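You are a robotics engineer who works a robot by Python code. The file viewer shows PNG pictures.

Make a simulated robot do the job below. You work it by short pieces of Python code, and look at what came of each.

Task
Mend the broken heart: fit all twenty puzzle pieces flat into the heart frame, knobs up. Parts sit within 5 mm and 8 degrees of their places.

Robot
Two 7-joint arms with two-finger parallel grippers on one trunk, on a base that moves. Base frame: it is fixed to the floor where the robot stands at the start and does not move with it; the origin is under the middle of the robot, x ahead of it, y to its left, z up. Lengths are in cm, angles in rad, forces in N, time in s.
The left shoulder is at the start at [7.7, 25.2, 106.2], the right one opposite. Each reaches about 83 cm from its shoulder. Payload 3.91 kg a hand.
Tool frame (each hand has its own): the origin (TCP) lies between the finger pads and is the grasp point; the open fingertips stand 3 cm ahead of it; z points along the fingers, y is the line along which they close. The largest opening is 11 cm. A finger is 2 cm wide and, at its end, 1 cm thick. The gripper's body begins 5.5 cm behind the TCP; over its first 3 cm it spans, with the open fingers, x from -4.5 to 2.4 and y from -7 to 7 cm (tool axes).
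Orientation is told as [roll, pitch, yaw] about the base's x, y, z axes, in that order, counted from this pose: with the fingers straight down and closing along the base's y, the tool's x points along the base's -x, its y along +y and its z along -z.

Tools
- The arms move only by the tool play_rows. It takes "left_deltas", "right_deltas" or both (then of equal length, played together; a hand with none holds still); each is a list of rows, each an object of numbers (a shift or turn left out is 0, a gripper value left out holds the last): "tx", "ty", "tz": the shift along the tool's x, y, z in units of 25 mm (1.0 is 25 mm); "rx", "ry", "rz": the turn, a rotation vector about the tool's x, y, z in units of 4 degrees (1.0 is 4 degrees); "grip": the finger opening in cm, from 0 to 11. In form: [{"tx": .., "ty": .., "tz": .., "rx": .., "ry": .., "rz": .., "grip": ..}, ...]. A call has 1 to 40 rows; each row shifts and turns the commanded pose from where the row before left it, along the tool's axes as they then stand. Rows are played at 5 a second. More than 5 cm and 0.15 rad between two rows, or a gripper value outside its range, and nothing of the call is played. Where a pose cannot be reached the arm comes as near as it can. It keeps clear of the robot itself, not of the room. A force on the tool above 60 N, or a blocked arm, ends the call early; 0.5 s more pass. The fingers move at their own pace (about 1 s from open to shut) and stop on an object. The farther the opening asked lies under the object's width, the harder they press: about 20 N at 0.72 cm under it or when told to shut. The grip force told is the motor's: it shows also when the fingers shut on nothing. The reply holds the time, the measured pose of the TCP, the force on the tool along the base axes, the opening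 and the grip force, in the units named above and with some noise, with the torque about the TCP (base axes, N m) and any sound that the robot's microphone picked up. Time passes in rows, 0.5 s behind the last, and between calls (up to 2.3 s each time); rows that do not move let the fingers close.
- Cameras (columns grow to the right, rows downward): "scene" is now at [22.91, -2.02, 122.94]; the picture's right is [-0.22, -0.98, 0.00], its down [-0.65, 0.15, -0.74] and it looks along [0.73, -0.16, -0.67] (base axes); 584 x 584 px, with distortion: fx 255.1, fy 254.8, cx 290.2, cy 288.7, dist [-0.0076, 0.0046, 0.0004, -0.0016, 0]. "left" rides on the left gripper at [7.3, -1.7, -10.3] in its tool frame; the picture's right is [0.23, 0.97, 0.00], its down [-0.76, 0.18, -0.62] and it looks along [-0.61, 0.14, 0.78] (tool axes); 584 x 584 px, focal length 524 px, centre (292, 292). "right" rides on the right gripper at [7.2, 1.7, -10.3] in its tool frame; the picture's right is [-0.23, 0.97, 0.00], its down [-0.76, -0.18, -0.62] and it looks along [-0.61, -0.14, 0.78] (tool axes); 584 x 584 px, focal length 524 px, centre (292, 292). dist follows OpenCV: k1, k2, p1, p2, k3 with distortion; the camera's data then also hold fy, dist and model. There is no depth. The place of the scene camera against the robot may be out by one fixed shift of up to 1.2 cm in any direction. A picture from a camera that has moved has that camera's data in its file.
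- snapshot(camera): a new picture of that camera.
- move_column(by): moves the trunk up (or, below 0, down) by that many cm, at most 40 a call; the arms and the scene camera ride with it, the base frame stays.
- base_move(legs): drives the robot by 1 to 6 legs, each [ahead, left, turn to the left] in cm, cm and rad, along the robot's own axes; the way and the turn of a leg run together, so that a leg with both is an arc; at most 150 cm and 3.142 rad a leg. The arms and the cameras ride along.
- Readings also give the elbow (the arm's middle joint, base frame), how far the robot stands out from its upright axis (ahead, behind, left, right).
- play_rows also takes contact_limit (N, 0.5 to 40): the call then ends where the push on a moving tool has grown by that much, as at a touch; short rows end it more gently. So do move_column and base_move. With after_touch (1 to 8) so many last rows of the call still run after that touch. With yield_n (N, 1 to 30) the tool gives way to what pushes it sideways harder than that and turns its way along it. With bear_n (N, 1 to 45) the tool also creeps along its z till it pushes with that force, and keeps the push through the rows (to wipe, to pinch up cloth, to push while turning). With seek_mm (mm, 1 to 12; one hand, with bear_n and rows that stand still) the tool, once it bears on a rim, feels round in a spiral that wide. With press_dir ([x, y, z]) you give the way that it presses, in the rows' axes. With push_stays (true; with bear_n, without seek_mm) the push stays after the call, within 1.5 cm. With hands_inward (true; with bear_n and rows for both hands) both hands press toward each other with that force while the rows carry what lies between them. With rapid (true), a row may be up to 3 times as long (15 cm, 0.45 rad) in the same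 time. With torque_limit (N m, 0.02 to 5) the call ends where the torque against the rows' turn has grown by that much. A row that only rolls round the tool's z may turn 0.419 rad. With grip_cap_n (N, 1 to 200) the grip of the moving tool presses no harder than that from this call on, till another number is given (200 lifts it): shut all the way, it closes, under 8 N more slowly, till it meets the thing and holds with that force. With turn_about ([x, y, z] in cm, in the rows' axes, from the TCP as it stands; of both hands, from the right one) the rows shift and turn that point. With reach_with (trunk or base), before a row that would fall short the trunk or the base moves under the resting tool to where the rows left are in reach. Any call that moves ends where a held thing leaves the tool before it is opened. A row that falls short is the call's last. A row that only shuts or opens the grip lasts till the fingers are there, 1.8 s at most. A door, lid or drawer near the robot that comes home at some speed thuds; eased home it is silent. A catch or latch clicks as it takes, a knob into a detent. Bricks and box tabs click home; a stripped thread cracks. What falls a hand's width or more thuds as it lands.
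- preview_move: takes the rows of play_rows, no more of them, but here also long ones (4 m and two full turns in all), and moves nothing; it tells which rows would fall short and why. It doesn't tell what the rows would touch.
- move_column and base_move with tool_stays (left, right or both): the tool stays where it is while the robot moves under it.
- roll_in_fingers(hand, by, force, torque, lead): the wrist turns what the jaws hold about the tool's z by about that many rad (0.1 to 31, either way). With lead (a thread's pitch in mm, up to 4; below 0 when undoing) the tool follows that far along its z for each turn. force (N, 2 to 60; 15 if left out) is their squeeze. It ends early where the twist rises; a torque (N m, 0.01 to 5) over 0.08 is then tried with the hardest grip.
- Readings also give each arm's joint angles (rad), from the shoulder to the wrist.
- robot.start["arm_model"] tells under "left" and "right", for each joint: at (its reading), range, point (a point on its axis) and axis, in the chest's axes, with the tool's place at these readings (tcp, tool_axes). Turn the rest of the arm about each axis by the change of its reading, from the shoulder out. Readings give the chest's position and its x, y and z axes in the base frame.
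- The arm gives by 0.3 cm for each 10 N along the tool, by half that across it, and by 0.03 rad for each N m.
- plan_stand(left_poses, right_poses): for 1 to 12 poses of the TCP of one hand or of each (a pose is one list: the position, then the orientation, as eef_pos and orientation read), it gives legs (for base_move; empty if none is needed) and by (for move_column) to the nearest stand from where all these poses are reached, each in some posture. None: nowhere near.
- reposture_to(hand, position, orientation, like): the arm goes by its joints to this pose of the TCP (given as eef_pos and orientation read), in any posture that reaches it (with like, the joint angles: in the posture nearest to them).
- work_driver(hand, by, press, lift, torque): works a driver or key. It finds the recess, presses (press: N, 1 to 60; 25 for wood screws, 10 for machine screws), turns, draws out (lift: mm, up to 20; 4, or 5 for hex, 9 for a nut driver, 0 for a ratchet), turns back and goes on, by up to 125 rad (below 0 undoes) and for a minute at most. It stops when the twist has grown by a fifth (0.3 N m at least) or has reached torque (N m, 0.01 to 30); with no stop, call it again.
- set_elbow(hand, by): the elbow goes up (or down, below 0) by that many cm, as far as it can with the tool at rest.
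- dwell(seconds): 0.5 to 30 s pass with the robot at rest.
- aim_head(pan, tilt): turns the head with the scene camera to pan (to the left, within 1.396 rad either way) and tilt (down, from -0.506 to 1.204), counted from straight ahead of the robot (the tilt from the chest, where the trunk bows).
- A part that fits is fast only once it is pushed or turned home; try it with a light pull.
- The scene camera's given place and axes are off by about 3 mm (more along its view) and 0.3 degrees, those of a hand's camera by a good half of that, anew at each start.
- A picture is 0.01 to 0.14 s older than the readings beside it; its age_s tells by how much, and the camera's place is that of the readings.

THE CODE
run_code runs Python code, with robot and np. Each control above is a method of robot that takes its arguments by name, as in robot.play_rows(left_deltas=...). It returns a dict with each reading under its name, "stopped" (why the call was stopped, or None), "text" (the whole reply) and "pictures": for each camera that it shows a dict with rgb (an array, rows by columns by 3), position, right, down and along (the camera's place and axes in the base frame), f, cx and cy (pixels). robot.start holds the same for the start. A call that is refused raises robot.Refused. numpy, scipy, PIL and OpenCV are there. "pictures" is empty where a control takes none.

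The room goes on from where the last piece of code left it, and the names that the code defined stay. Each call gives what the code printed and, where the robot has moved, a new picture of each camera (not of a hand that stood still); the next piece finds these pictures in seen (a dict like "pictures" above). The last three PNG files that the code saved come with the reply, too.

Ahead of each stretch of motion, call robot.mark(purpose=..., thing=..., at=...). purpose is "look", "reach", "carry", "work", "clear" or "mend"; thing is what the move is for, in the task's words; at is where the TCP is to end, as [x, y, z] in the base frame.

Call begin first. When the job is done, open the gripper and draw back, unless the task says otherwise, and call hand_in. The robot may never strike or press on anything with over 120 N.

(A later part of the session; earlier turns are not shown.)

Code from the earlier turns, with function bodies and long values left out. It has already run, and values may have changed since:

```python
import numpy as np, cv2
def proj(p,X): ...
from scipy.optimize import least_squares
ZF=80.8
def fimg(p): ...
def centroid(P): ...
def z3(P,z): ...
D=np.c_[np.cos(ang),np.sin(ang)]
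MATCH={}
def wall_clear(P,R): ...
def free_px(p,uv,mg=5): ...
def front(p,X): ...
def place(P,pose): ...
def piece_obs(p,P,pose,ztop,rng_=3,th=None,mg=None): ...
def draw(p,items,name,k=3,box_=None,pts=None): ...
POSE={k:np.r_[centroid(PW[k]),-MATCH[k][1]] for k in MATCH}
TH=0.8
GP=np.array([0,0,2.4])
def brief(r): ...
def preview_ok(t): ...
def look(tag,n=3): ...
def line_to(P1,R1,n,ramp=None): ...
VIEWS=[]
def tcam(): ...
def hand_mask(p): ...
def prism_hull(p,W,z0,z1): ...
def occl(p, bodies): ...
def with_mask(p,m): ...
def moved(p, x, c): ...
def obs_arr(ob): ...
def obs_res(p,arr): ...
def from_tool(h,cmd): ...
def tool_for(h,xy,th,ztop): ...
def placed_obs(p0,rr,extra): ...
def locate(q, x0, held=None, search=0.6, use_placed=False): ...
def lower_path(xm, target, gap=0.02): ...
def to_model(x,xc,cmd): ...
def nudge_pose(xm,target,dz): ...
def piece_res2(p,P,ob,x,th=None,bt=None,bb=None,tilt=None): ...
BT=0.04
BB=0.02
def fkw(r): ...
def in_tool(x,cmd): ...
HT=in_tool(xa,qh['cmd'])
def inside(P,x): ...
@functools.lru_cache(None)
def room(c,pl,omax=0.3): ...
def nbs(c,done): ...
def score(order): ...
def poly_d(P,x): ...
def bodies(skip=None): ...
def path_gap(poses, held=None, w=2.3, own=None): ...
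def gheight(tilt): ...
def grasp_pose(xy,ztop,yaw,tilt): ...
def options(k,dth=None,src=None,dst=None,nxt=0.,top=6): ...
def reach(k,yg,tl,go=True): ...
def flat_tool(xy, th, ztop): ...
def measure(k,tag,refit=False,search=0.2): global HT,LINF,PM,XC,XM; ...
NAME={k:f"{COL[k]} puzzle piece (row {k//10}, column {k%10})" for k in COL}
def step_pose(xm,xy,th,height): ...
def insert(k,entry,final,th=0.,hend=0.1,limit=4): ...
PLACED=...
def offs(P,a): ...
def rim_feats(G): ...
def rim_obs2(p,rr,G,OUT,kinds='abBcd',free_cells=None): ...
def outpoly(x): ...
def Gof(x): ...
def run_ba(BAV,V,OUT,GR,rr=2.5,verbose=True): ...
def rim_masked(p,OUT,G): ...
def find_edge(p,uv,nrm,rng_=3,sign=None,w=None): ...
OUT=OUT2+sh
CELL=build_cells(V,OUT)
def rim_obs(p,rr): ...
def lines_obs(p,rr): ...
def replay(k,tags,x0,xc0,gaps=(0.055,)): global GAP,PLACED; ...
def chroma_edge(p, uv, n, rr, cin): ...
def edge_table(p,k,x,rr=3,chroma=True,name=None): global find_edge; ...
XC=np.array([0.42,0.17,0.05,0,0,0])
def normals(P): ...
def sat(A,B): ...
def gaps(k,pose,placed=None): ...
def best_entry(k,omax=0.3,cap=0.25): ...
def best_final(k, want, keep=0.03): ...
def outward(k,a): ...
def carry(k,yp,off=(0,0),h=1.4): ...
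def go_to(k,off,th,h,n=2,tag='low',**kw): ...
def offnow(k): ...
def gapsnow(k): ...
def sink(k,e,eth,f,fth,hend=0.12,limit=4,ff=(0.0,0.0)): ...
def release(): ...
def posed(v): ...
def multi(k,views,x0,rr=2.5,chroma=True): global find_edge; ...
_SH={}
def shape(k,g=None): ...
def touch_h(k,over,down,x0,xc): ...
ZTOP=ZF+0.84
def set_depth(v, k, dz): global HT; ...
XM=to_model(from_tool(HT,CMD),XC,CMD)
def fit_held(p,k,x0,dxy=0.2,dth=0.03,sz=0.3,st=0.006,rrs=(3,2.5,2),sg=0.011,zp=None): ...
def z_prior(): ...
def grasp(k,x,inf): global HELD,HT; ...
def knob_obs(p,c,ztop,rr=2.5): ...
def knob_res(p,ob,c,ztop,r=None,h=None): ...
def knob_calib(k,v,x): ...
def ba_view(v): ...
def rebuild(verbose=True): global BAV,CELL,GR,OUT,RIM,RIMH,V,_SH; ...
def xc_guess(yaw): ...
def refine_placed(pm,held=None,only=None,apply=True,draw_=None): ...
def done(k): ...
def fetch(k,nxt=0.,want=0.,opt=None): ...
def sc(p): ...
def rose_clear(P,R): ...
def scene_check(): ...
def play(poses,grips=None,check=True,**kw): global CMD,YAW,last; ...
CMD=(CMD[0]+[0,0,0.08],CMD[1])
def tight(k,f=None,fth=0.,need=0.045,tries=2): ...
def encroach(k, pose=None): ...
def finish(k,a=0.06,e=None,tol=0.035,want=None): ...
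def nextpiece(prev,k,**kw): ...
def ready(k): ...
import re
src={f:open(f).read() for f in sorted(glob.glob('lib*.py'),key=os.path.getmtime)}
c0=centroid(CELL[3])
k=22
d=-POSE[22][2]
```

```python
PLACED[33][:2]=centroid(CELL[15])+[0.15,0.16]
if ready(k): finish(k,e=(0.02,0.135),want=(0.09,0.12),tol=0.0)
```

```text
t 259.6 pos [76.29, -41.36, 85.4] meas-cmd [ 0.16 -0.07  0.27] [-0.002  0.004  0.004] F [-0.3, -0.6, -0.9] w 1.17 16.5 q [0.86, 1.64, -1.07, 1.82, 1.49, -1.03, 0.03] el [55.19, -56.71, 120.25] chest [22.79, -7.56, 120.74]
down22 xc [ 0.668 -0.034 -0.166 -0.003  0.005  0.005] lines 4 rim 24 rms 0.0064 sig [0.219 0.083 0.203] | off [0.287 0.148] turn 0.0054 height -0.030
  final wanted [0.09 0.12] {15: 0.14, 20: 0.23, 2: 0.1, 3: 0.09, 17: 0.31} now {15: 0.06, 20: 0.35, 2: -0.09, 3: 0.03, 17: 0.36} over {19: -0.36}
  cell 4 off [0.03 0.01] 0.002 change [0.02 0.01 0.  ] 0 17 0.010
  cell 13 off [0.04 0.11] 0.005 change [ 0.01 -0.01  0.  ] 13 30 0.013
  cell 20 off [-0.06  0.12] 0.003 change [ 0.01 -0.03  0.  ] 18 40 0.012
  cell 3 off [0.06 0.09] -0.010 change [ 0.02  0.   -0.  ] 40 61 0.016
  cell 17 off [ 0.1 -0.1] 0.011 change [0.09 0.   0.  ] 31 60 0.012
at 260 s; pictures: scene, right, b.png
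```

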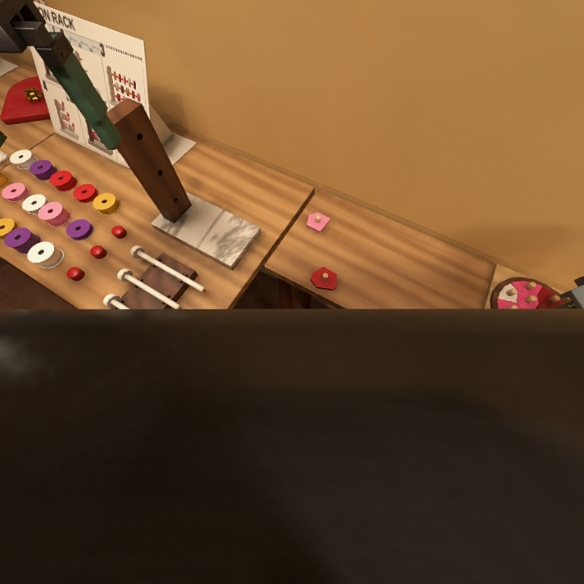

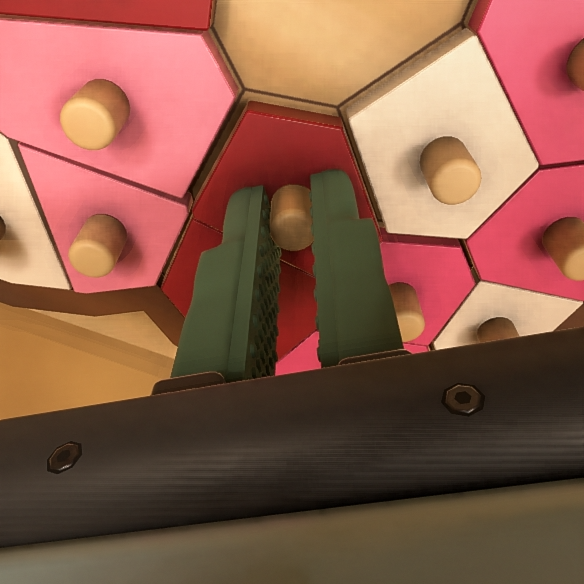

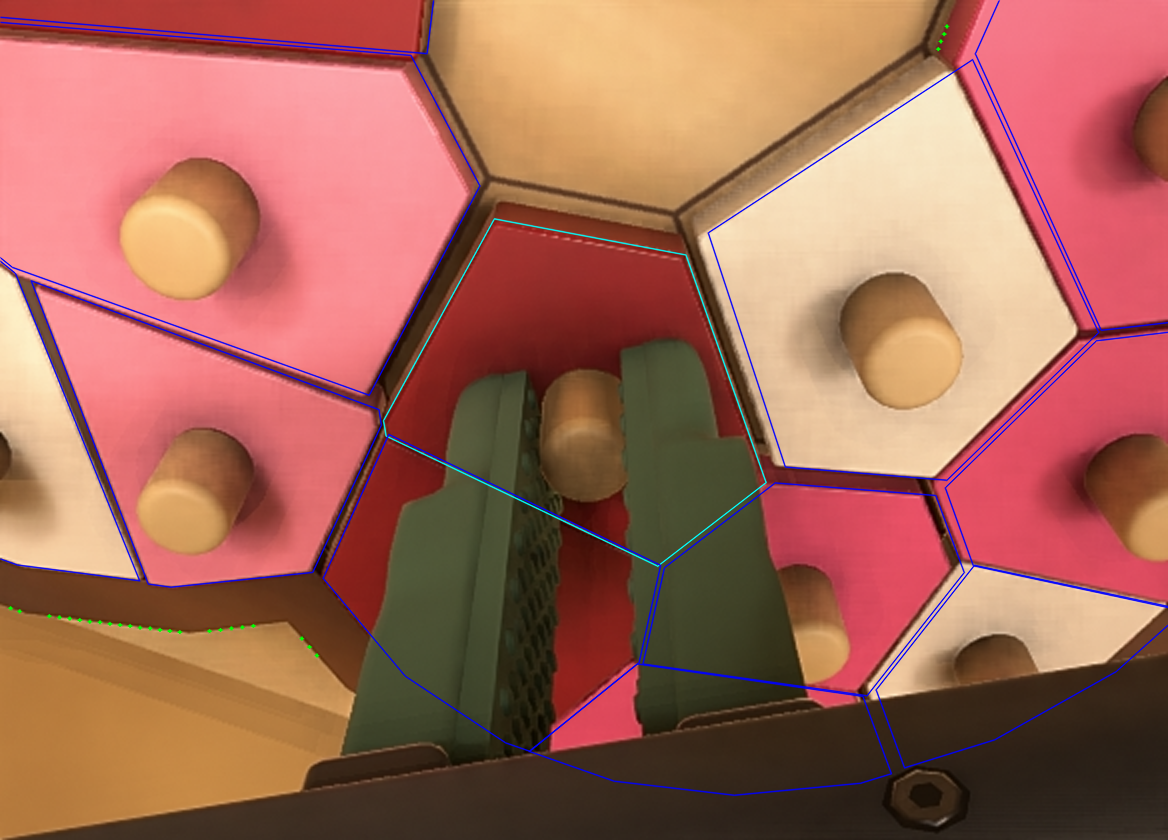

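```python
def last_def(name):
    out=None
    for f_,s_ in src.items():
        m_=re.search(r'^def '+name+r'\(',s_,re.M)
        if m_:
            rest=s_[m_.start():].split('\n'); L=[rest[0]]
            for l in rest[1:]:
                if l and not l[0].isspace(): break
                L.append(l)
            out='#'+f_+'\n'+'\n'.join(L)
    return out
for n_ in ['locate','refine_placed','look','to_model','from_tool']: print(last_def(n_))
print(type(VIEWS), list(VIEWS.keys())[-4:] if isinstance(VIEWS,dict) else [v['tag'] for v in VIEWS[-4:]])
```

```text
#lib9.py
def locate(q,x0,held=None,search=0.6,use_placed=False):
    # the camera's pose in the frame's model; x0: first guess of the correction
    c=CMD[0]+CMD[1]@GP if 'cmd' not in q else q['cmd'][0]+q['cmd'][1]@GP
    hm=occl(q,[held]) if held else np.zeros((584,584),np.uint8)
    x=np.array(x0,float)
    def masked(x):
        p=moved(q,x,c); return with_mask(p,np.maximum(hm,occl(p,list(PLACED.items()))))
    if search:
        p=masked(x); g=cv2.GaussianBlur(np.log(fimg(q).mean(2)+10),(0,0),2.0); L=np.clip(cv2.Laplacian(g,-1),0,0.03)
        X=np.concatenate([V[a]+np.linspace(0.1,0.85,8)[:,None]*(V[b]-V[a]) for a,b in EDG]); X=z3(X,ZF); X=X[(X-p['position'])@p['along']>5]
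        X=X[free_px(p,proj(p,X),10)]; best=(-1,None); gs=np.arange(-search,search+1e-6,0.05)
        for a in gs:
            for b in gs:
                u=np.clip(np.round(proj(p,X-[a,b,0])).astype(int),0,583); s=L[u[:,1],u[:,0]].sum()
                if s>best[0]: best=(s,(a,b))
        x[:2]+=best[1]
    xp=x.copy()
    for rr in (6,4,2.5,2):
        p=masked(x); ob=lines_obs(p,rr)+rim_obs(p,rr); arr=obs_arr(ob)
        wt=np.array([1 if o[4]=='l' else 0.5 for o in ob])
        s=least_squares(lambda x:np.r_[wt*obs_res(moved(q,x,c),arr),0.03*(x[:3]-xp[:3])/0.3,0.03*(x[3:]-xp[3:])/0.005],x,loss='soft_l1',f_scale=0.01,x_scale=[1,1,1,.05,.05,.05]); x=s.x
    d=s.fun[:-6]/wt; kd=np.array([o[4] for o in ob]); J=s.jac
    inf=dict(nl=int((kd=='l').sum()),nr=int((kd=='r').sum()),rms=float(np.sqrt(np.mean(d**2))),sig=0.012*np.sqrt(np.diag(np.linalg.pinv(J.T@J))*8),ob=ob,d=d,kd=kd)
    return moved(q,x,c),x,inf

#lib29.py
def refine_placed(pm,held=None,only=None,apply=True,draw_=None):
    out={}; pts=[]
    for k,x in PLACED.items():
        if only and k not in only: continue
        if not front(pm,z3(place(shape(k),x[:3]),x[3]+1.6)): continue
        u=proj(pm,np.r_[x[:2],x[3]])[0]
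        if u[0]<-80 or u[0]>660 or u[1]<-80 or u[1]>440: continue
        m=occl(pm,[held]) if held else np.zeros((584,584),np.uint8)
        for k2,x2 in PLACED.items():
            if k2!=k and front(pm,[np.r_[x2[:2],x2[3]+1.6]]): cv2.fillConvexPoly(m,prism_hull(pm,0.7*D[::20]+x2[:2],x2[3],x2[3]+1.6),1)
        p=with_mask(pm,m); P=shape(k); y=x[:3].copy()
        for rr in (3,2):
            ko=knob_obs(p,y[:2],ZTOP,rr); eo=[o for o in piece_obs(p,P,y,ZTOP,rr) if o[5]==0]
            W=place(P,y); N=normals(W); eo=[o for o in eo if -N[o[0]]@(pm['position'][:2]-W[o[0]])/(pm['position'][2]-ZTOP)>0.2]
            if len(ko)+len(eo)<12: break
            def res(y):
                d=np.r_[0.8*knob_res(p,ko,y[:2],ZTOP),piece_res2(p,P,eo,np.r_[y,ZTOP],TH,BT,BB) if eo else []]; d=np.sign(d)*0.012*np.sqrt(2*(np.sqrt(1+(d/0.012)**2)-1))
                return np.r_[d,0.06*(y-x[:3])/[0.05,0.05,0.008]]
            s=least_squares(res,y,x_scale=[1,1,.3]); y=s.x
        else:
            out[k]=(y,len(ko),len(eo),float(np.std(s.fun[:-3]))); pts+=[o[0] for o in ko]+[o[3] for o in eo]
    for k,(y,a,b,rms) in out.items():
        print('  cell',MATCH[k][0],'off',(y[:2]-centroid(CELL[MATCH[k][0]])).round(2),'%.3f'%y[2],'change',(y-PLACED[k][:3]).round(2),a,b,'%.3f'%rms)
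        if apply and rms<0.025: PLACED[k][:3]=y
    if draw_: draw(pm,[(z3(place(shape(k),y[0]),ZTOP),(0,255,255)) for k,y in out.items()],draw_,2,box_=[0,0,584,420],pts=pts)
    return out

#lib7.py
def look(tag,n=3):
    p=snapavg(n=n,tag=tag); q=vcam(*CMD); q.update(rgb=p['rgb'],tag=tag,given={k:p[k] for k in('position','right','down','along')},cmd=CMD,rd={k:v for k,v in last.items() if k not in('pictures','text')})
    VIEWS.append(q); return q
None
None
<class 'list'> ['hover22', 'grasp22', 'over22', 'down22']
at 260 s; pictures: none, as the robot has not moved
```

```python
code='''
def locate2(q,x0,held=None,rrs=(7,4,2.5,2),sp=0.04):
    c=q['cmd'][0]+q['cmd'][1]@GP
    hm=occl(q,[held]) if held else np.zeros((584,584),np.uint8)
    x=np.array(x0,float); xp=x.copy(); p=moved(q,x,c); Y={}
    for k,y in PLACED.items():
        if not front(p,z3(place(shape(k),y[:3]),y[3]+1.6)): continue
        u=proj(p,np.r_[y[:2],y[3]])[0]
        if -80<u[0]<660 and -80<u[1]<(440 if held else 660): Y[k]=y[:3].copy()
    ks=list(Y)
    for it,rr in enumerate(rrs):
        p=moved(q,x,c); pl=with_mask(p,np.maximum(hm,occl(p,list(PLACED.items()))))
        ob=lines_obs(pl,min(rr,5))+rim_obs(pl,rr); arr=obs_arr(ob) if ob else None; wt=np.array([1 if o[4]=='l' else 0.5 for o in ob]); KO={}; EO={}
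        for k in ks:
            m=hm.copy()
            for k2,x2 in PLACED.items():
                if k2!=k and front(p,[np.r_[x2[:2],x2[3]+1.6]]): cv2.fillConvexPoly(m,prism_hull(p,0.7*D[::20]+x2[:2],x2[3],x2[3]+1.6),1)
            pk=with_mask(p,m); KO[k]=knob_obs(pk,Y[k][:2],ZTOP,rr); EO[k]=[]
            if rr<5:
                W=place(shape(k),Y[k]); N=normals(W)
                EO[k]=[o for o in piece_obs(pk,shape(k),Y[k],ZTOP,min(rr,3)) if o[5]==0 and -N[o[0]]@(p['position'][:2]-W[o[0]])/(p['position'][2]-ZTOP)>0.2]
        def res(z):
            pm=moved(q,z[:6],c); d=[wt*obs_res(pm,arr)] if ob else []; pr=[0.03*(z[:3]-xp[:3])/0.3,0.03*(z[3:6]-xp[3:])/0.005]
            for i,k in enumerate(ks):
                y=z[6+3*i:9+3*i]
                if len(KO[k]): d.append(0.6*knob_res(pm,KO[k],y[:2],ZTOP))
                if EO[k]: d.append(0.8*np.asarray(piece_res2(pm,shape(k),EO[k],np.r_[y,ZTOP],TH,BT,BB)))
                pr.append(0.035*(y-PLACED[k][:3])/[sp,sp,0.008])
            d=np.concatenate(d); res.d=d; d=np.sign(d)*0.012*np.sqrt(2*(np.sqrt(1+(d/0.012)**2)-1))
            return np.concatenate([d]+pr)
        z=np.r_[x,np.concatenate([Y[k] for k in ks])]
        s=least_squares(res,z,x_scale=np.r_[1,1,1,.05,.05,.05,[1,1,.3]*len(ks)],max_nfev=12); x=s.x[:6]
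        for i,k in enumerate(ks): Y[k]=s.x[6+3*i:9+3*i]
    res(s.x); J=s.jac; kd=np.array([o[4] for o in ob])
    pts=[o[3] for o in ob]+[o[0] for k in ks for o in KO[k]]+[o[3] for k in ks for o in EO[k]]
    inf=dict(nl=int((kd=='l').sum()),nr=int((kd=='r').sum()),rms=float(np.sqrt(np.mean(res.d**2))),sig=(0.012*np.sqrt(np.diag(np.linalg.pinv(J.T@J))*8))[:6],ob=ob,pts=pts,Y=Y,n={k:(len(KO[k]),len(EO[k])) for k in ks})
    return moved(q,x,c),x,inf

def remeasure(k,q,x0,apply=True):
    global XC,PM,XM,LINF
    xh=from_tool(HT,q['cmd']); PM,XC,LINF=locate2(q,x0,held=(k,xh)); q['xc']=XC.copy(); q['held']=(k,xh); q['placed']={a:b.copy() for a,b in PLACED.items()}
    XM=to_model(xh,XC,q['cmd']); XM[2]=(XM[2]+np.pi)%(2*np.pi)-np.pi
    print(q['tag'],'xc',XC,'lines',LINF['nl'],'rim',LINF['nr'],'rms',round(LINF['rms'],4),'sig',LINF['sig'][:3],'| off',XM[:2]-centroid(CELL[MATCH[k][0]]),'turn %.4f height %.3f'%(XM[2],XM[3]-TH-ZF))
    for a,y in LINF['Y'].items():
        if sum(LINF['n'][a])>=25:
            print('  cell',MATCH[a][0],'off',(y[:2]-centroid(CELL[MATCH[a][0]])).round(2),'%.3f'%y[2],'change',(y-PLACED[a][:3]).round(2),LINF['n'][a])
            if apply and LINF['rms']<0.02: PLACED[a][:3]=y
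    items=[(z3(place(shape(k),XM[:3]),XM[3]),(0,255,255))]+[(z3(place(shape(a),b[:3]),b[3]),(0,0,255)) for a,b in PLACED.items() if front(PM,z3(place(shape(a),b[:3]),b[3]))]
    draw(PM,items,'b.png',2,box_=[0,0,584,420],pts=LINF['pts'])
    return XM
'''
open('lib35.py','w').write(code); exec(code)
for a,b in VIEWS[-1]['placed'].items(): PLACED[a]=b.copy()
remeasure(k,VIEWS[-1],VIEWS[-2]['xc']); print(gapsnow(k),encroach(k))
```

```text
down22 xc [ 0.471  0.003  0.061 -0.004  0.004 -0.001] lines 39 rim 25 rms 0.0111 sig [0.01  0.012 0.022] | off [0.091 0.183] turn -0.0013 height 0.197
  cell 14 off [-0.07  0.09] 0.009 change [ 0.   -0.03  0.  ] (20, 7)
  cell 13 off [0.04 0.12] 0.003 change [ 0.01 -0.01 -0.  ] (23, 32)
  cell 15 off [0.16 0.23] 0.007 change [0.01 0.07 0.  ] (14, 22)
  cell 20 off [-0.07  0.14] 0.002 change [-0.   -0.01  0.  ] (40, 54)
  cell 3 off [0.05 0.07] -0.013 change [ 0.01 -0.01 -0.  ] (39, 60)
  cell 17 off [ 0.01 -0.1 ] 0.008 change [-0. -0.  0.] (40, 59)
{15: 0.15, 20: 0.18, 2: 0.1, 3: 0.16, 17: 0.37} {19: -0.18}
at 260 s; pictures: b.png
```

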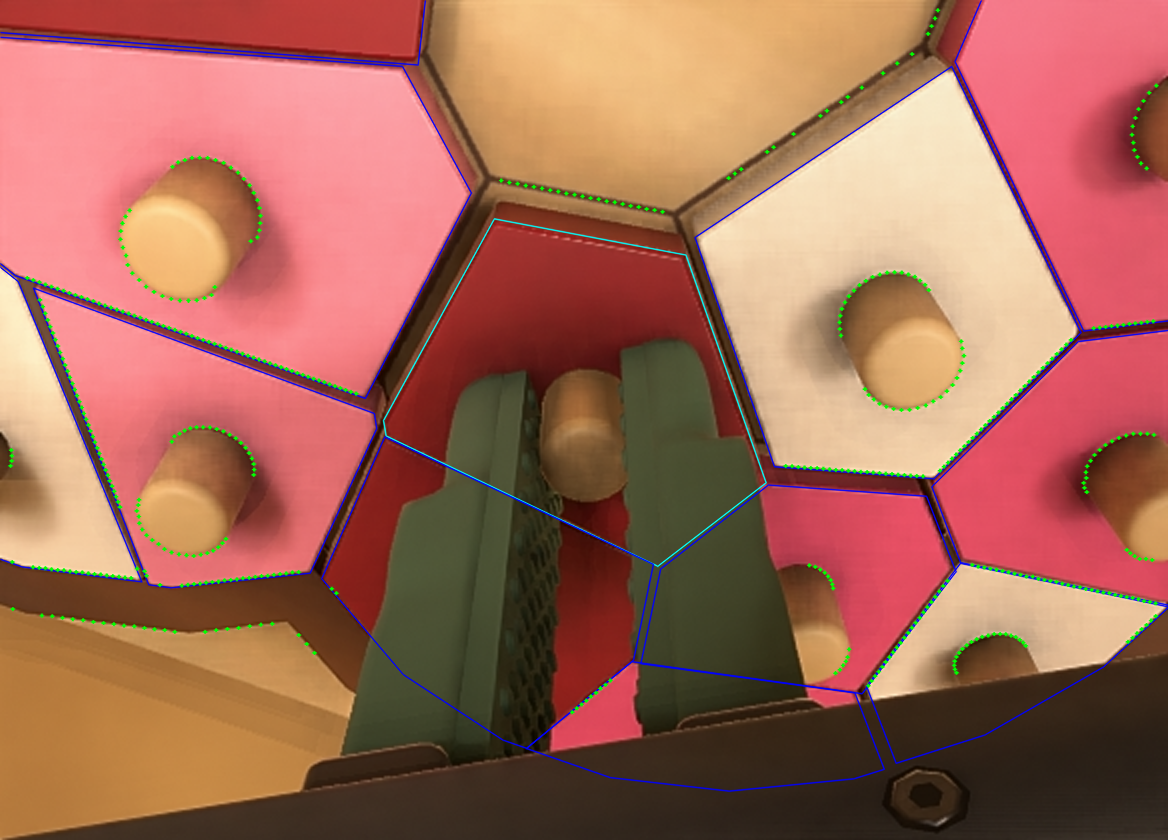

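```python
code='''
def measure(k,tag,refit=False,search=0.2):
    global HT
    q=look(tag); xh=from_tool(HT,CMD)
    if refit:
        x,inf=fit_held(q,k,xh,0,sz=0.02,rrs=(2.5,2)); print('in hand',x[:4]-xh,x[4:],inf['n'],round(inf['rms'],4),inf['dg'])
        if inf['rms']<0.02: HT=in_tool(x,CMD); xh=from_tool(HT,CMD)
    x0=XC.copy()
    if search>0.3:
        c=CMD[0]+CMD[1]@GP; p=with_mask(moved(q,x0,c),occl(q,[(k,xh)])); f=cv2.GaussianBlur(np.log(fimg(q)+10),(0,0),1.5)
        G=np.sqrt((cv2.Sobel(f,-1,1,0)**2+cv2.Sobel(f,-1,0,1)**2).sum(2)); G=np.minimum(G,np.percentile(G,93)); X=[]
        for a,b in PLACED.items():
            W=place(shape(a),b[:3]); X.append(np.concatenate([W+t*(np.roll(W,-1,0)-W) for t in np.linspace(0.1,0.9,7)]))
        X=z3(np.concatenate(X),ZTOP); X=X[(X-p['position'])@p['along']>5]; X=X[free_px(p,proj(p,X),10)]; best=(-1,None); gs=np.arange(-search,search+1e-6,0.05)
        for a in gs:
            for b in gs:
                u=np.clip(np.round(proj(p,X-[a,b,0])).astype(int),0,583); s=G[u[:,1],u[:,0]].sum()
                if s>best[0]: best=(s,(a,b))
        x0[:2]+=best[1]; print('search',np.round(best[1],2),len(X))
    return remeasure(k,q,x0)
'''
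open('lib36.py','w').write(code); exec(code)
_refine=refine_placed
def refine_placed(*a,**kw): return None
PLACED[33][:2]=centroid(CELL[15])+[0.16,0.18]
k=31; d=(-POSE[k][2]+np.pi)%(2*np.pi)-np.pi
print(d,wall_clear(*grasp_pose(POSE[k][:2],80.7,1.55,-0.15)))
nextpiece(22,k,opt=(0,1.55,-0.15,round(1.55+d,2)))
```

```text
-2.2689280275926285 6.435937208585898
placed 22 in 16 [0.091 0.183] -0.0013 {15: 0.1, 20: 0.18, 2: 0.1, 3: 0.16, 17: 0.37} count 18
scene {}
plan (0, 1.55, -0.15, np.float64(-0.72))
reach 31 21 rows, bow 0 gap (0.54, ('finger-knob', 22, 0))
t 264.3 pos [74.66, 15.26, 88.05] meas-cmd [-0.05 -0.2   0.01] [-0.003  0.005 -0.003] F [-0.3, -0.4, -0.4] w 2.28 0.0 q [1.55, -0.0, -1.24, 0.78, 1.05, -1.69, -0.3] el [63.01, -10.11, 109.82] chest [22.79, -7.56, 120.73]
seen [74.761 14.836  2.267 80.455  0.006  0.001] expected [74.694 14.507  2.269] 119 0.0146
t 266.0 pos [74.77, 14.98, 84.03] meas-cmd [ 0.   -0.21  0.09] [-0.005  0.001  0.004] F [0.5, 0.8, 4.0] w 1.18 16.6 q [1.5, -0.03, -1.25, 0.7, 1.01, -1.6, -0.34] el [61.85, -9.58, 107.73] chest [22.77, -7.57, 120.74]
held [74.787 14.815  2.295 80.447  0.003  0.001] by size 80.40 by table 80.48 119 0.0077 -0.007
carry 31 25 rows, bow 0 gap (1.01, ('piece-knob', 15, 19))
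t 271.3 pos [66.4, -41.04, 86.84] meas-cmd [ 0.15 -0.03  0.34] [-0.002  0.003 -0.002] F [-0.6, 0.3, -0.7] w 1.18 16.8 q [0.85, 1.85, -1.24, 2.08, 1.64, -0.85, 1.46] el [51.46, -58.0, 126.54] chest [22.76, -7.66, 120.73]
in hand [ 0.046  0.002 -0.     0.007] [-0.002  0.   ] 125 0.0045 0.012
search [ 0.1  -0.05] 120
over31 xc [ 0.471  0.284  0.134 -0.005  0.005 -0.003] lines 0 rim 53 rms 0.0123 sig [0.024 0.026 0.027] | off [0.122 0.02 ] turn -0.0020 height 1.546
  cell 10 off [-0.08  0.12] -0.010 change [-0.04  0.04 -0.  ] (40, 69)
  cell 12 off [-0.    0.07] 0.002 change [ 0.03 -0.05  0.  ] (26, 86)
  cell 20 off [-0.07  0.19] 0.004 change [-0.    0.05  0.  ] (40, 41)
entry [0.055 0.022] -1.324443996807582e-05 {'rim': 0.1, 10: 0.08, 9: 0.14, 12: 0.09} now {'rim': 0.15, 10: 0.13, 9: 0.13, 12: 0.04}
at 271 s; pictures: scene, right, a.png, b.png
```

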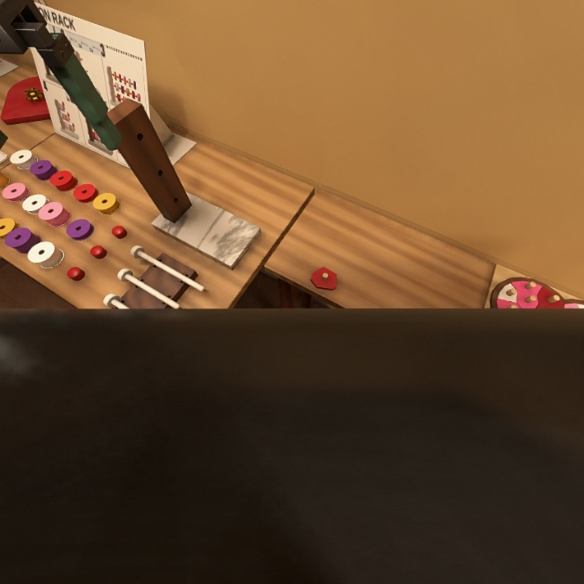

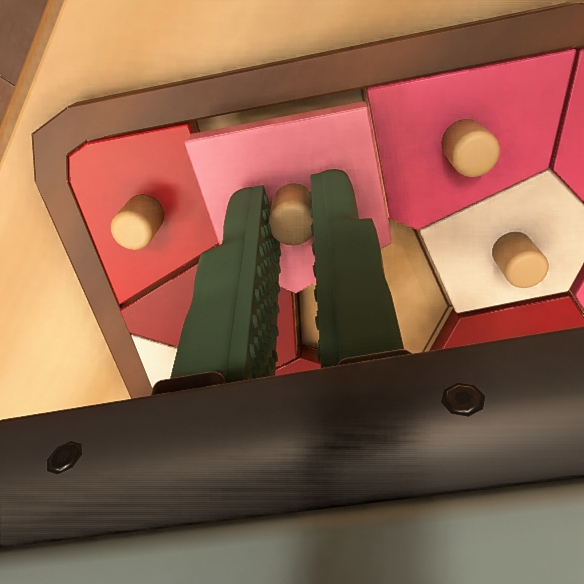

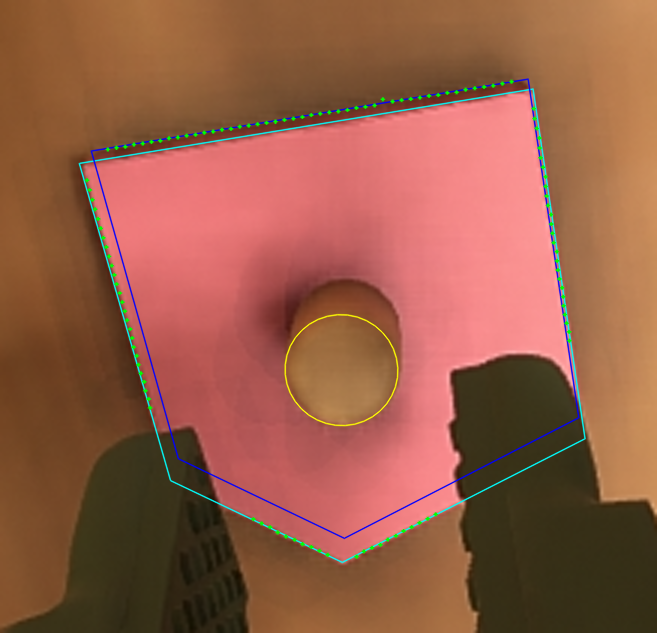

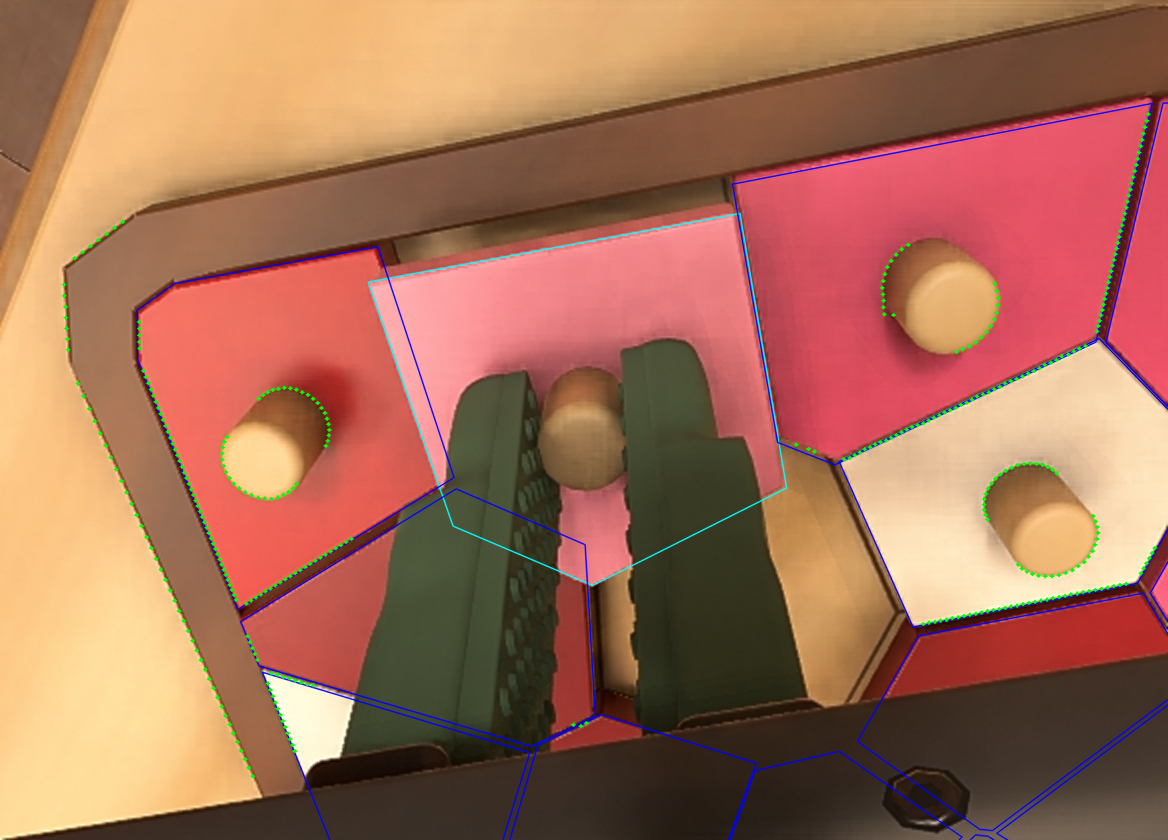

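```python
q=VIEWS[-1]
for a,b in q['placed'].items(): PLACED[a]=b.copy()
PLACED[15][:2]=centroid(CELL[12])+[-0.01,0.12]
remeasure(k,q,XC); print('entry',*best_entry(k),'now',gapsnow(k))
items=[(z3(place(shape(k),XM[:3]),XM[3]),(0,255,255)),(z3(OUT,ZF+0.65),(255,255,0))]+[(z3(place(shape(a),b[:3]),b[3]),(0,0,255)) for a,b in PLACED.items() if a in (15,24,13,34)]
draw(PM,items,'a.png',4,box_=[330,20,584,260],pts=LINF['pts']); draw(PM,items,'c.png',4,box_=[20,80,274,320],pts=LINF['pts'])
```

```text
over31 xc [ 0.477  0.289  0.14  -0.005  0.005 -0.003] lines 0 rim 53 rms 0.0122 sig [0.024 0.026 0.027] | off [0.128 0.024] turn -0.0026 height 1.552
  cell 10 off [-0.08  0.12] -0.010 change [-0.04  0.04 -0.  ] (40, 69)
  cell 12 off [0.01 0.07] 0.001 change [ 0.02 -0.05  0.  ] (26, 86)
  cell 20 off [-0.06  0.19] 0.004 change [0.   0.05 0.  ] (40, 41)
entry [0.064 0.023] -5.01585064275699e-06 {'rim': 0.11, 10: 0.09, 9: 0.14, 12: 0.09} now {'rim': 0.15, 10: 0.14, 9: 0.13, 12: 0.04}
at 271 s; pictures: b.png, a.png, c.png
```

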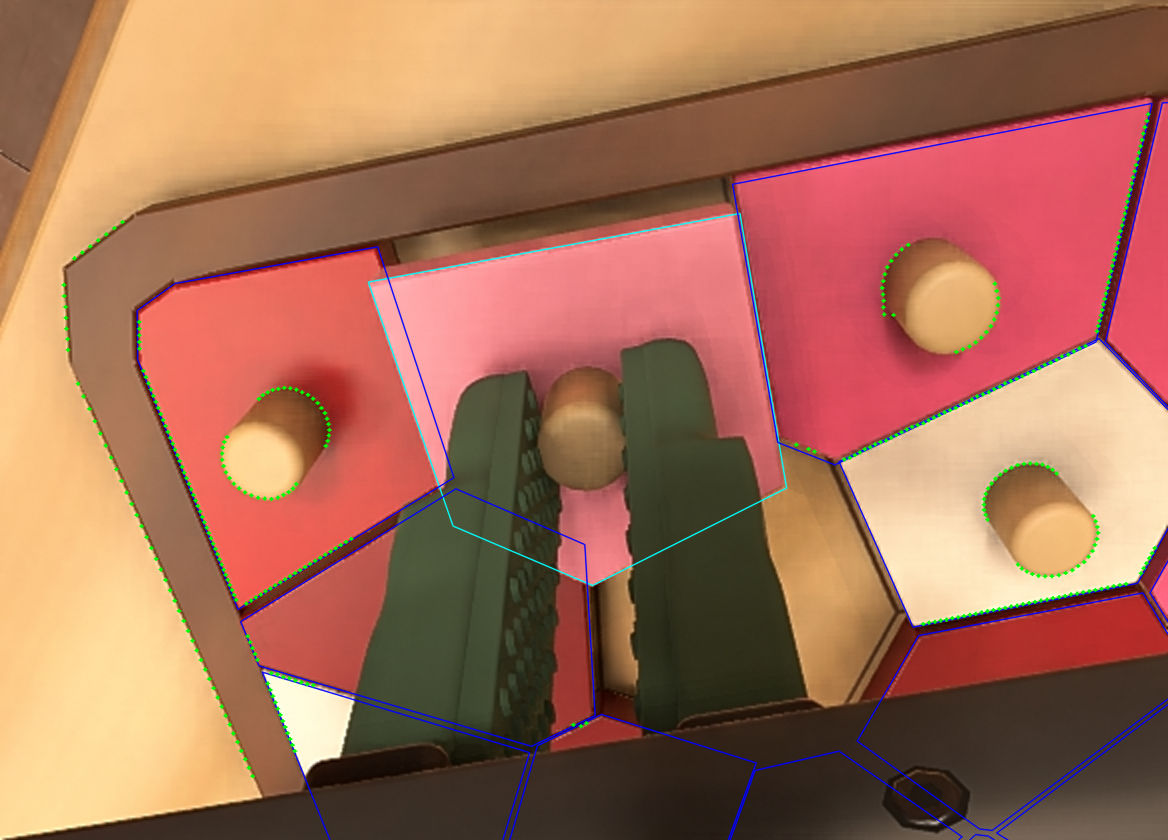

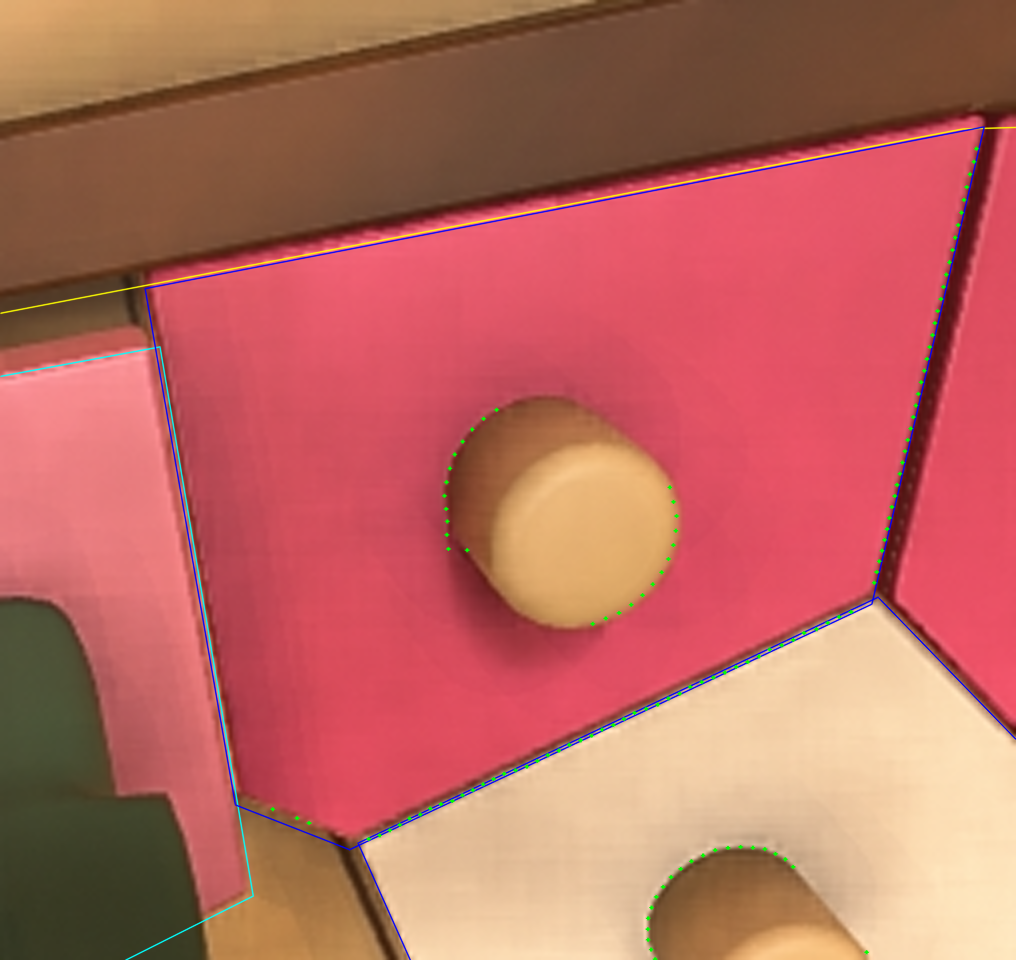

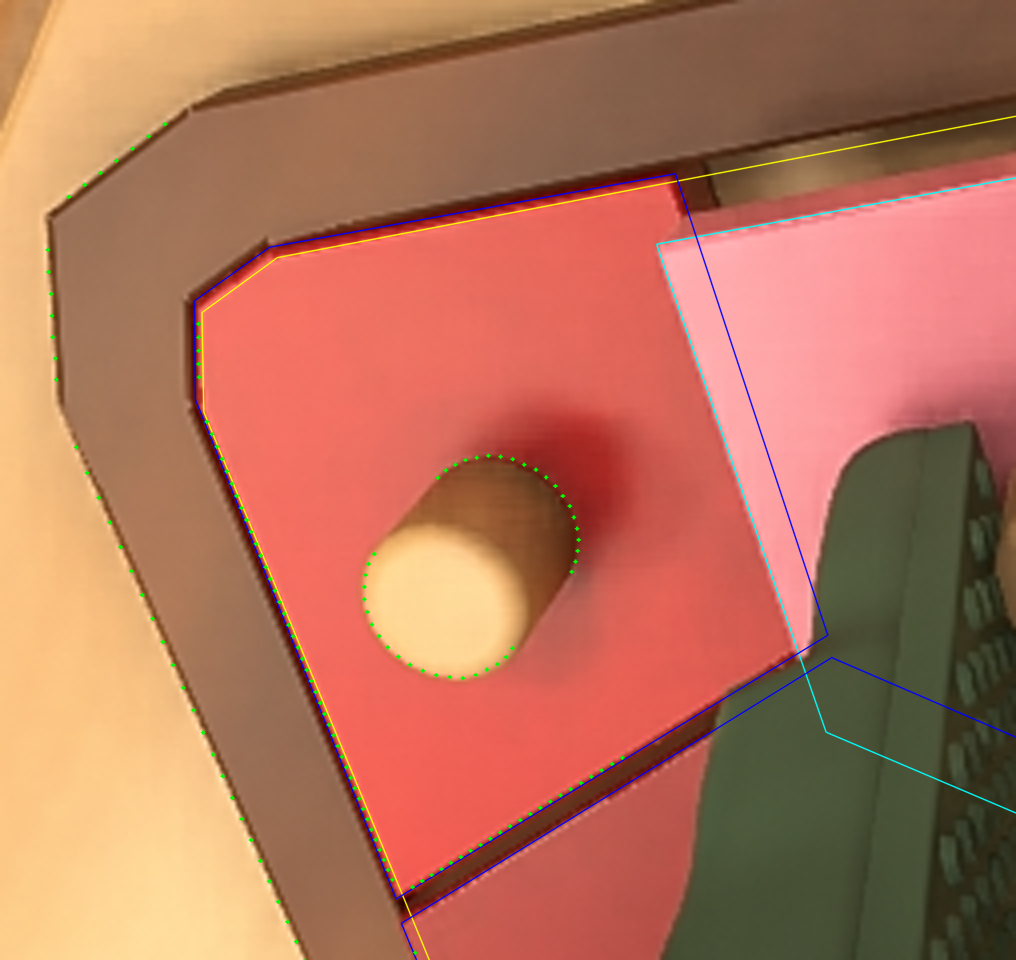

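```python
PLACED[24][:2]=centroid(CELL[10])+[-0.035,0.07]; PLACED[15][:2]=centroid(CELL[12])+[-0.01,0.09]; PLACED[13][:2]=centroid(CELL[20])+[-0.03,0.145]
XC[:2]+=[0.045,-0.05]; XM[:2]+=[0.045,-0.05]
print('entry',*best_entry(k),'now',offnow(k),gapsnow(k))
e=best_entry(k)[0]; f=np.array([-0.03,0.04])
sink(k,e,-0.002,f,-0.002,hend=0.10); print(gapsnow(k),encroach(k))
```

```text
entry [0.061 0.018] 2.7210409162925657e-06 {'rim': 0.11, 10: 0.09, 9: 0.13, 12: 0.09} now [ 0.173 -0.026] {'rim': 0.21, 10: 0.14, 9: 0.07, 12: 0.05}
STOPPED stopped in row 5 (right hand): the force on the tool changed by as much as was asked; the commanded pose now lies on the row's line, as far along as the tool got
t 272.9 pos [66.08, -41.13, 85.8] meas-cmd [-0.03 -0.17  0.5 ] [-0.004  0.005 -0.002] F [0.9, -0.4, -0.2] w 1.18 16.5 q [0.84, 1.84, -1.25, 2.08, 1.62, -0.83, 1.48] el [51.82, -57.76, 125.93] chest [22.75, -7.67, 120.73]
down31 xc [ 0.378  0.224  0.384 -0.007  0.007 -0.005] lines 1 rim 152 rms 0.0128 sig [0.017 0.018 0.024] | off [-0.112  0.008] turn -0.0037 height 0.595
  cell 10 off [-0.09  0.04] -0.006 change [-0.06 -0.03  0.  ] (40, 69)
  cell 12 off [0.03 0.06] 0.004 change [ 0.04 -0.03  0.  ] (31, 66)
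  cell 20 off [-0.05  0.17] 0.004 change [-0.02  0.03  0.  ] (40, 29)
{'rim': -0.01, 10: 0.05, 9: 0.15, 12: 0.2} {19: -0.14}
at 273 s; pictures: scene, right, b.png
```

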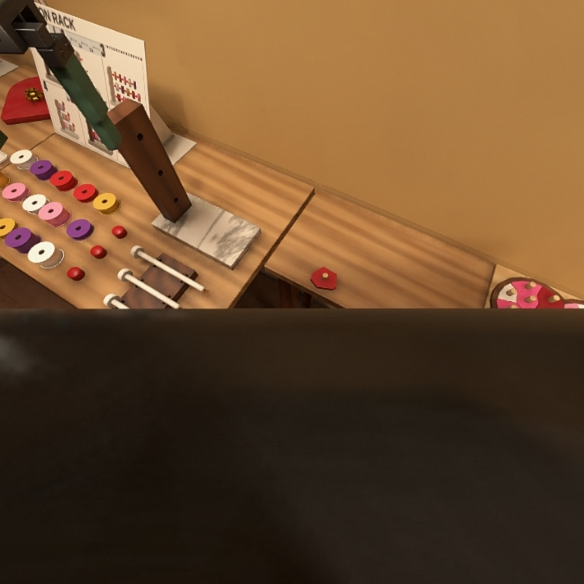

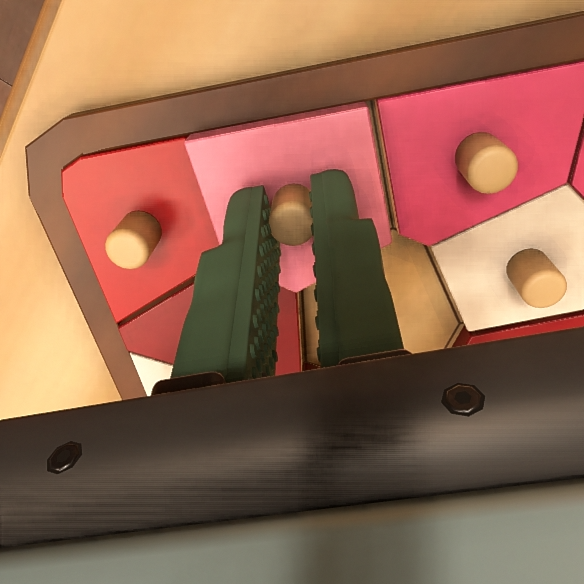

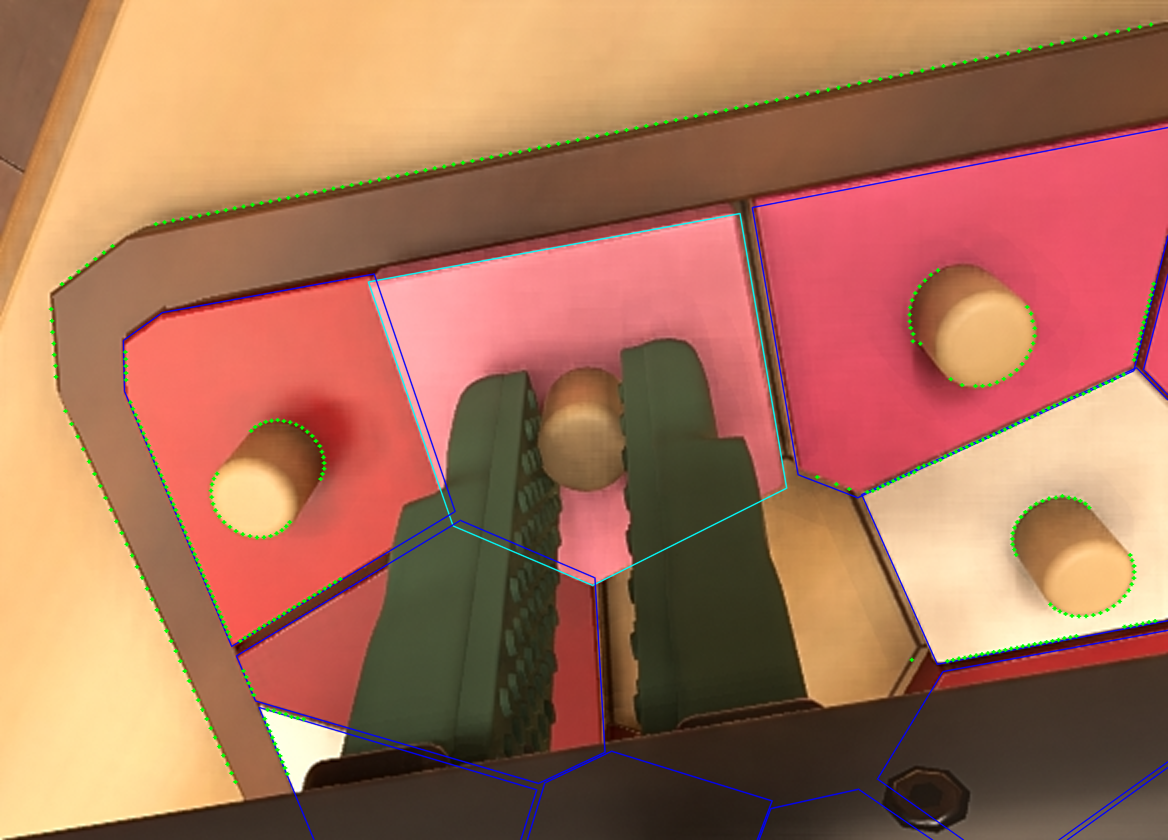

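```python
robot.mark(purpose="mend",thing=NAME[k]+" off the rim into its place",at=(CMD[0]+[0.1,0,-0.4]).round(1).tolist())
c=centroid(CELL[11]); e=np.array([0.02,-0.015]); h=XM[3]-TH-ZF
L=[(c+e,-0.003,h+0.06),(c+e,-0.003,h-0.1),(c+e,-0.003,0.3),(c+e+[-0.02,0.015],-0.003,0.12)]
r=play([step_pose(XM,*a) for a in L],contact_limit=4,check=False); brief(r)
measure(k,'down31b'); print(gapsnow(k),encroach(k))
```

```text
t 274.1 pos [66.28, -41.01, 85.23] meas-cmd [ 0.06 -0.04  0.41] [-0.004  0.005 -0.002] F [-1.2, -0.3, -0.3] w 1.18 16.9 q [0.84, 1.82, -1.25, 2.06, 1.62, -0.83, 1.47] el [52.19, -58.08, 125.61] chest [22.75, -7.66, 120.73]
down31b xc [ 0.499  0.203  0.329 -0.005  0.008 -0.006] lines 1 rim 156 rms 0.0127 sig [0.016 0.017 0.023] | off [ 0.119 -0.02 ] turn -0.0039 height 0.065
  cell 10 off [-0.1   0.04] -0.005 change [-0.01 -0.    0.  ] (40, 76)
  cell 12 off [0.03 0.07] 0.005 change [0.   0.01 0.  ] (36, 65)
  cell 20 off [-0.05  0.17] 0.005 change [-0.  0.  0.] (40, 28)
{'rim': 0.17, 10: 0.19, 9: 0.09, 12: 0.08} {19: 0.08}
at 274 s; pictures: scene, right, b.png
```

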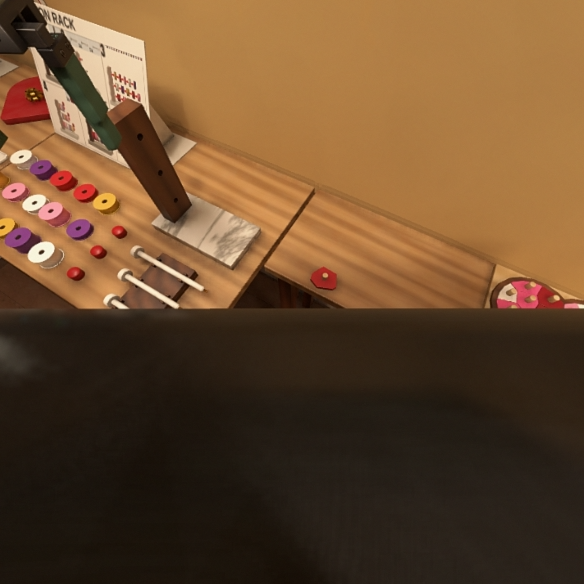

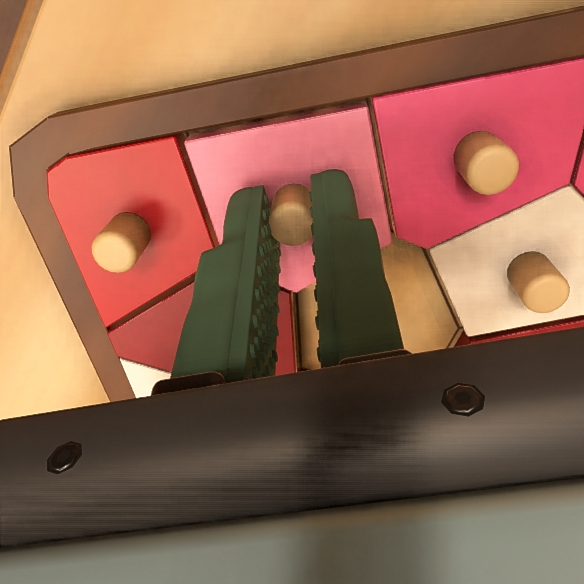

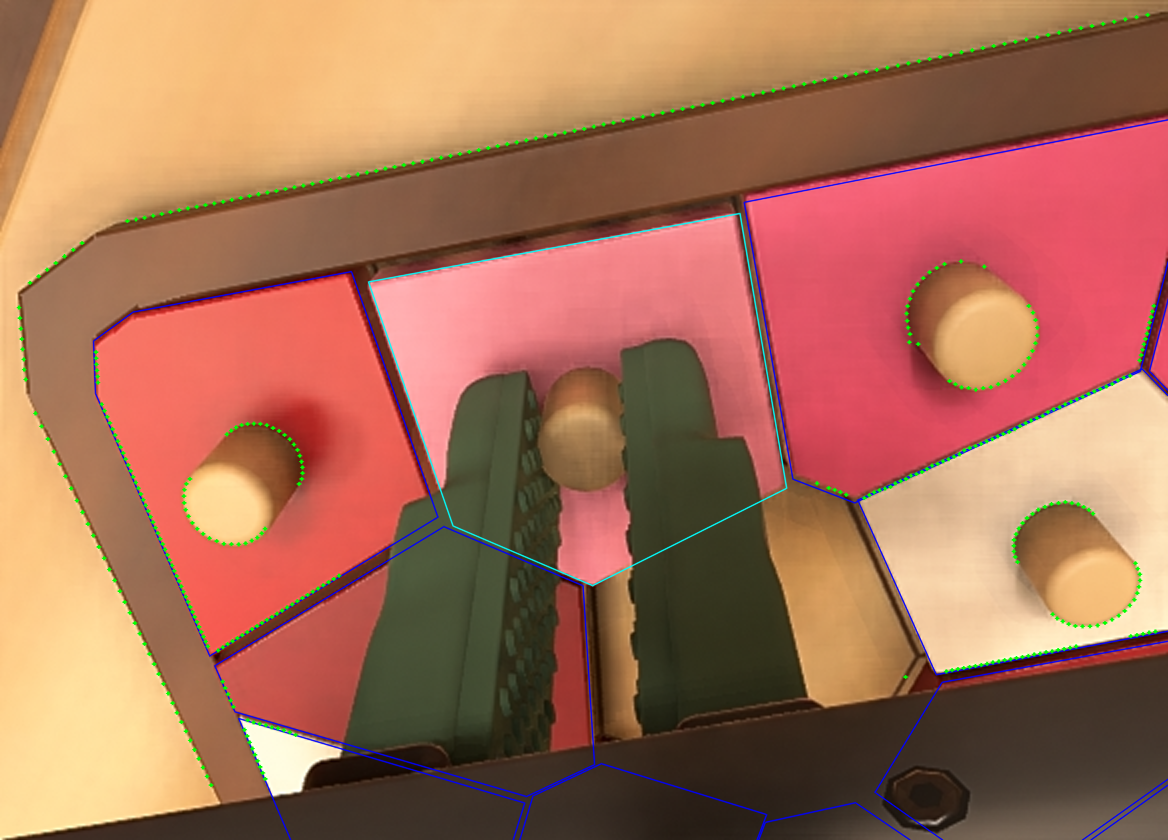

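```python
robot.mark(purpose="carry",thing=NAME[k]+" to its place in the heart frame",at=(CMD[0]+[-0.17,0.05,0]).round(1).tolist())
go_to(k,np.array([-0.05,0.03]),-0.003,0.11,2,'set'); print(gapsnow(k),encroach(k))
```

```text
t 274.8 pos [66.24, -41.14, 85.48] meas-cmd [ 0.19 -0.22  0.61] [-0.002  0.003 -0.004] F [-0.3, -0.6, -0.2] w 1.18 16.4 q [0.83, 1.83, -1.25, 2.06, 1.62, -0.82, 1.47] el [51.81, -57.76, 125.42] chest [22.75, -7.66, 120.73]
set31 xc [ 0.525  0.113  0.322 -0.007  0.011 -0.007] lines 0 rim 156 rms 0.0115 sig [0.017 0.018 0.027] | off [-0.027 -0.062] turn -0.0039 height 0.102
  cell 10 off [-0.1   0.04] -0.005 change [ 0.  0. -0.] (40, 73)
  cell 12 off [0.02 0.11] 0.006 change [-0.    0.03  0.  ] (39, 55)
  cell 20 off [-0.07  0.18] 0.005 change [-0.03  0.01  0.  ] (40, 15)
{'rim': 0.09, 10: 0.06, 9: 0.07, 12: 0.23} {19: -0.04}
at 275 s; pictures: scene, b.png
```

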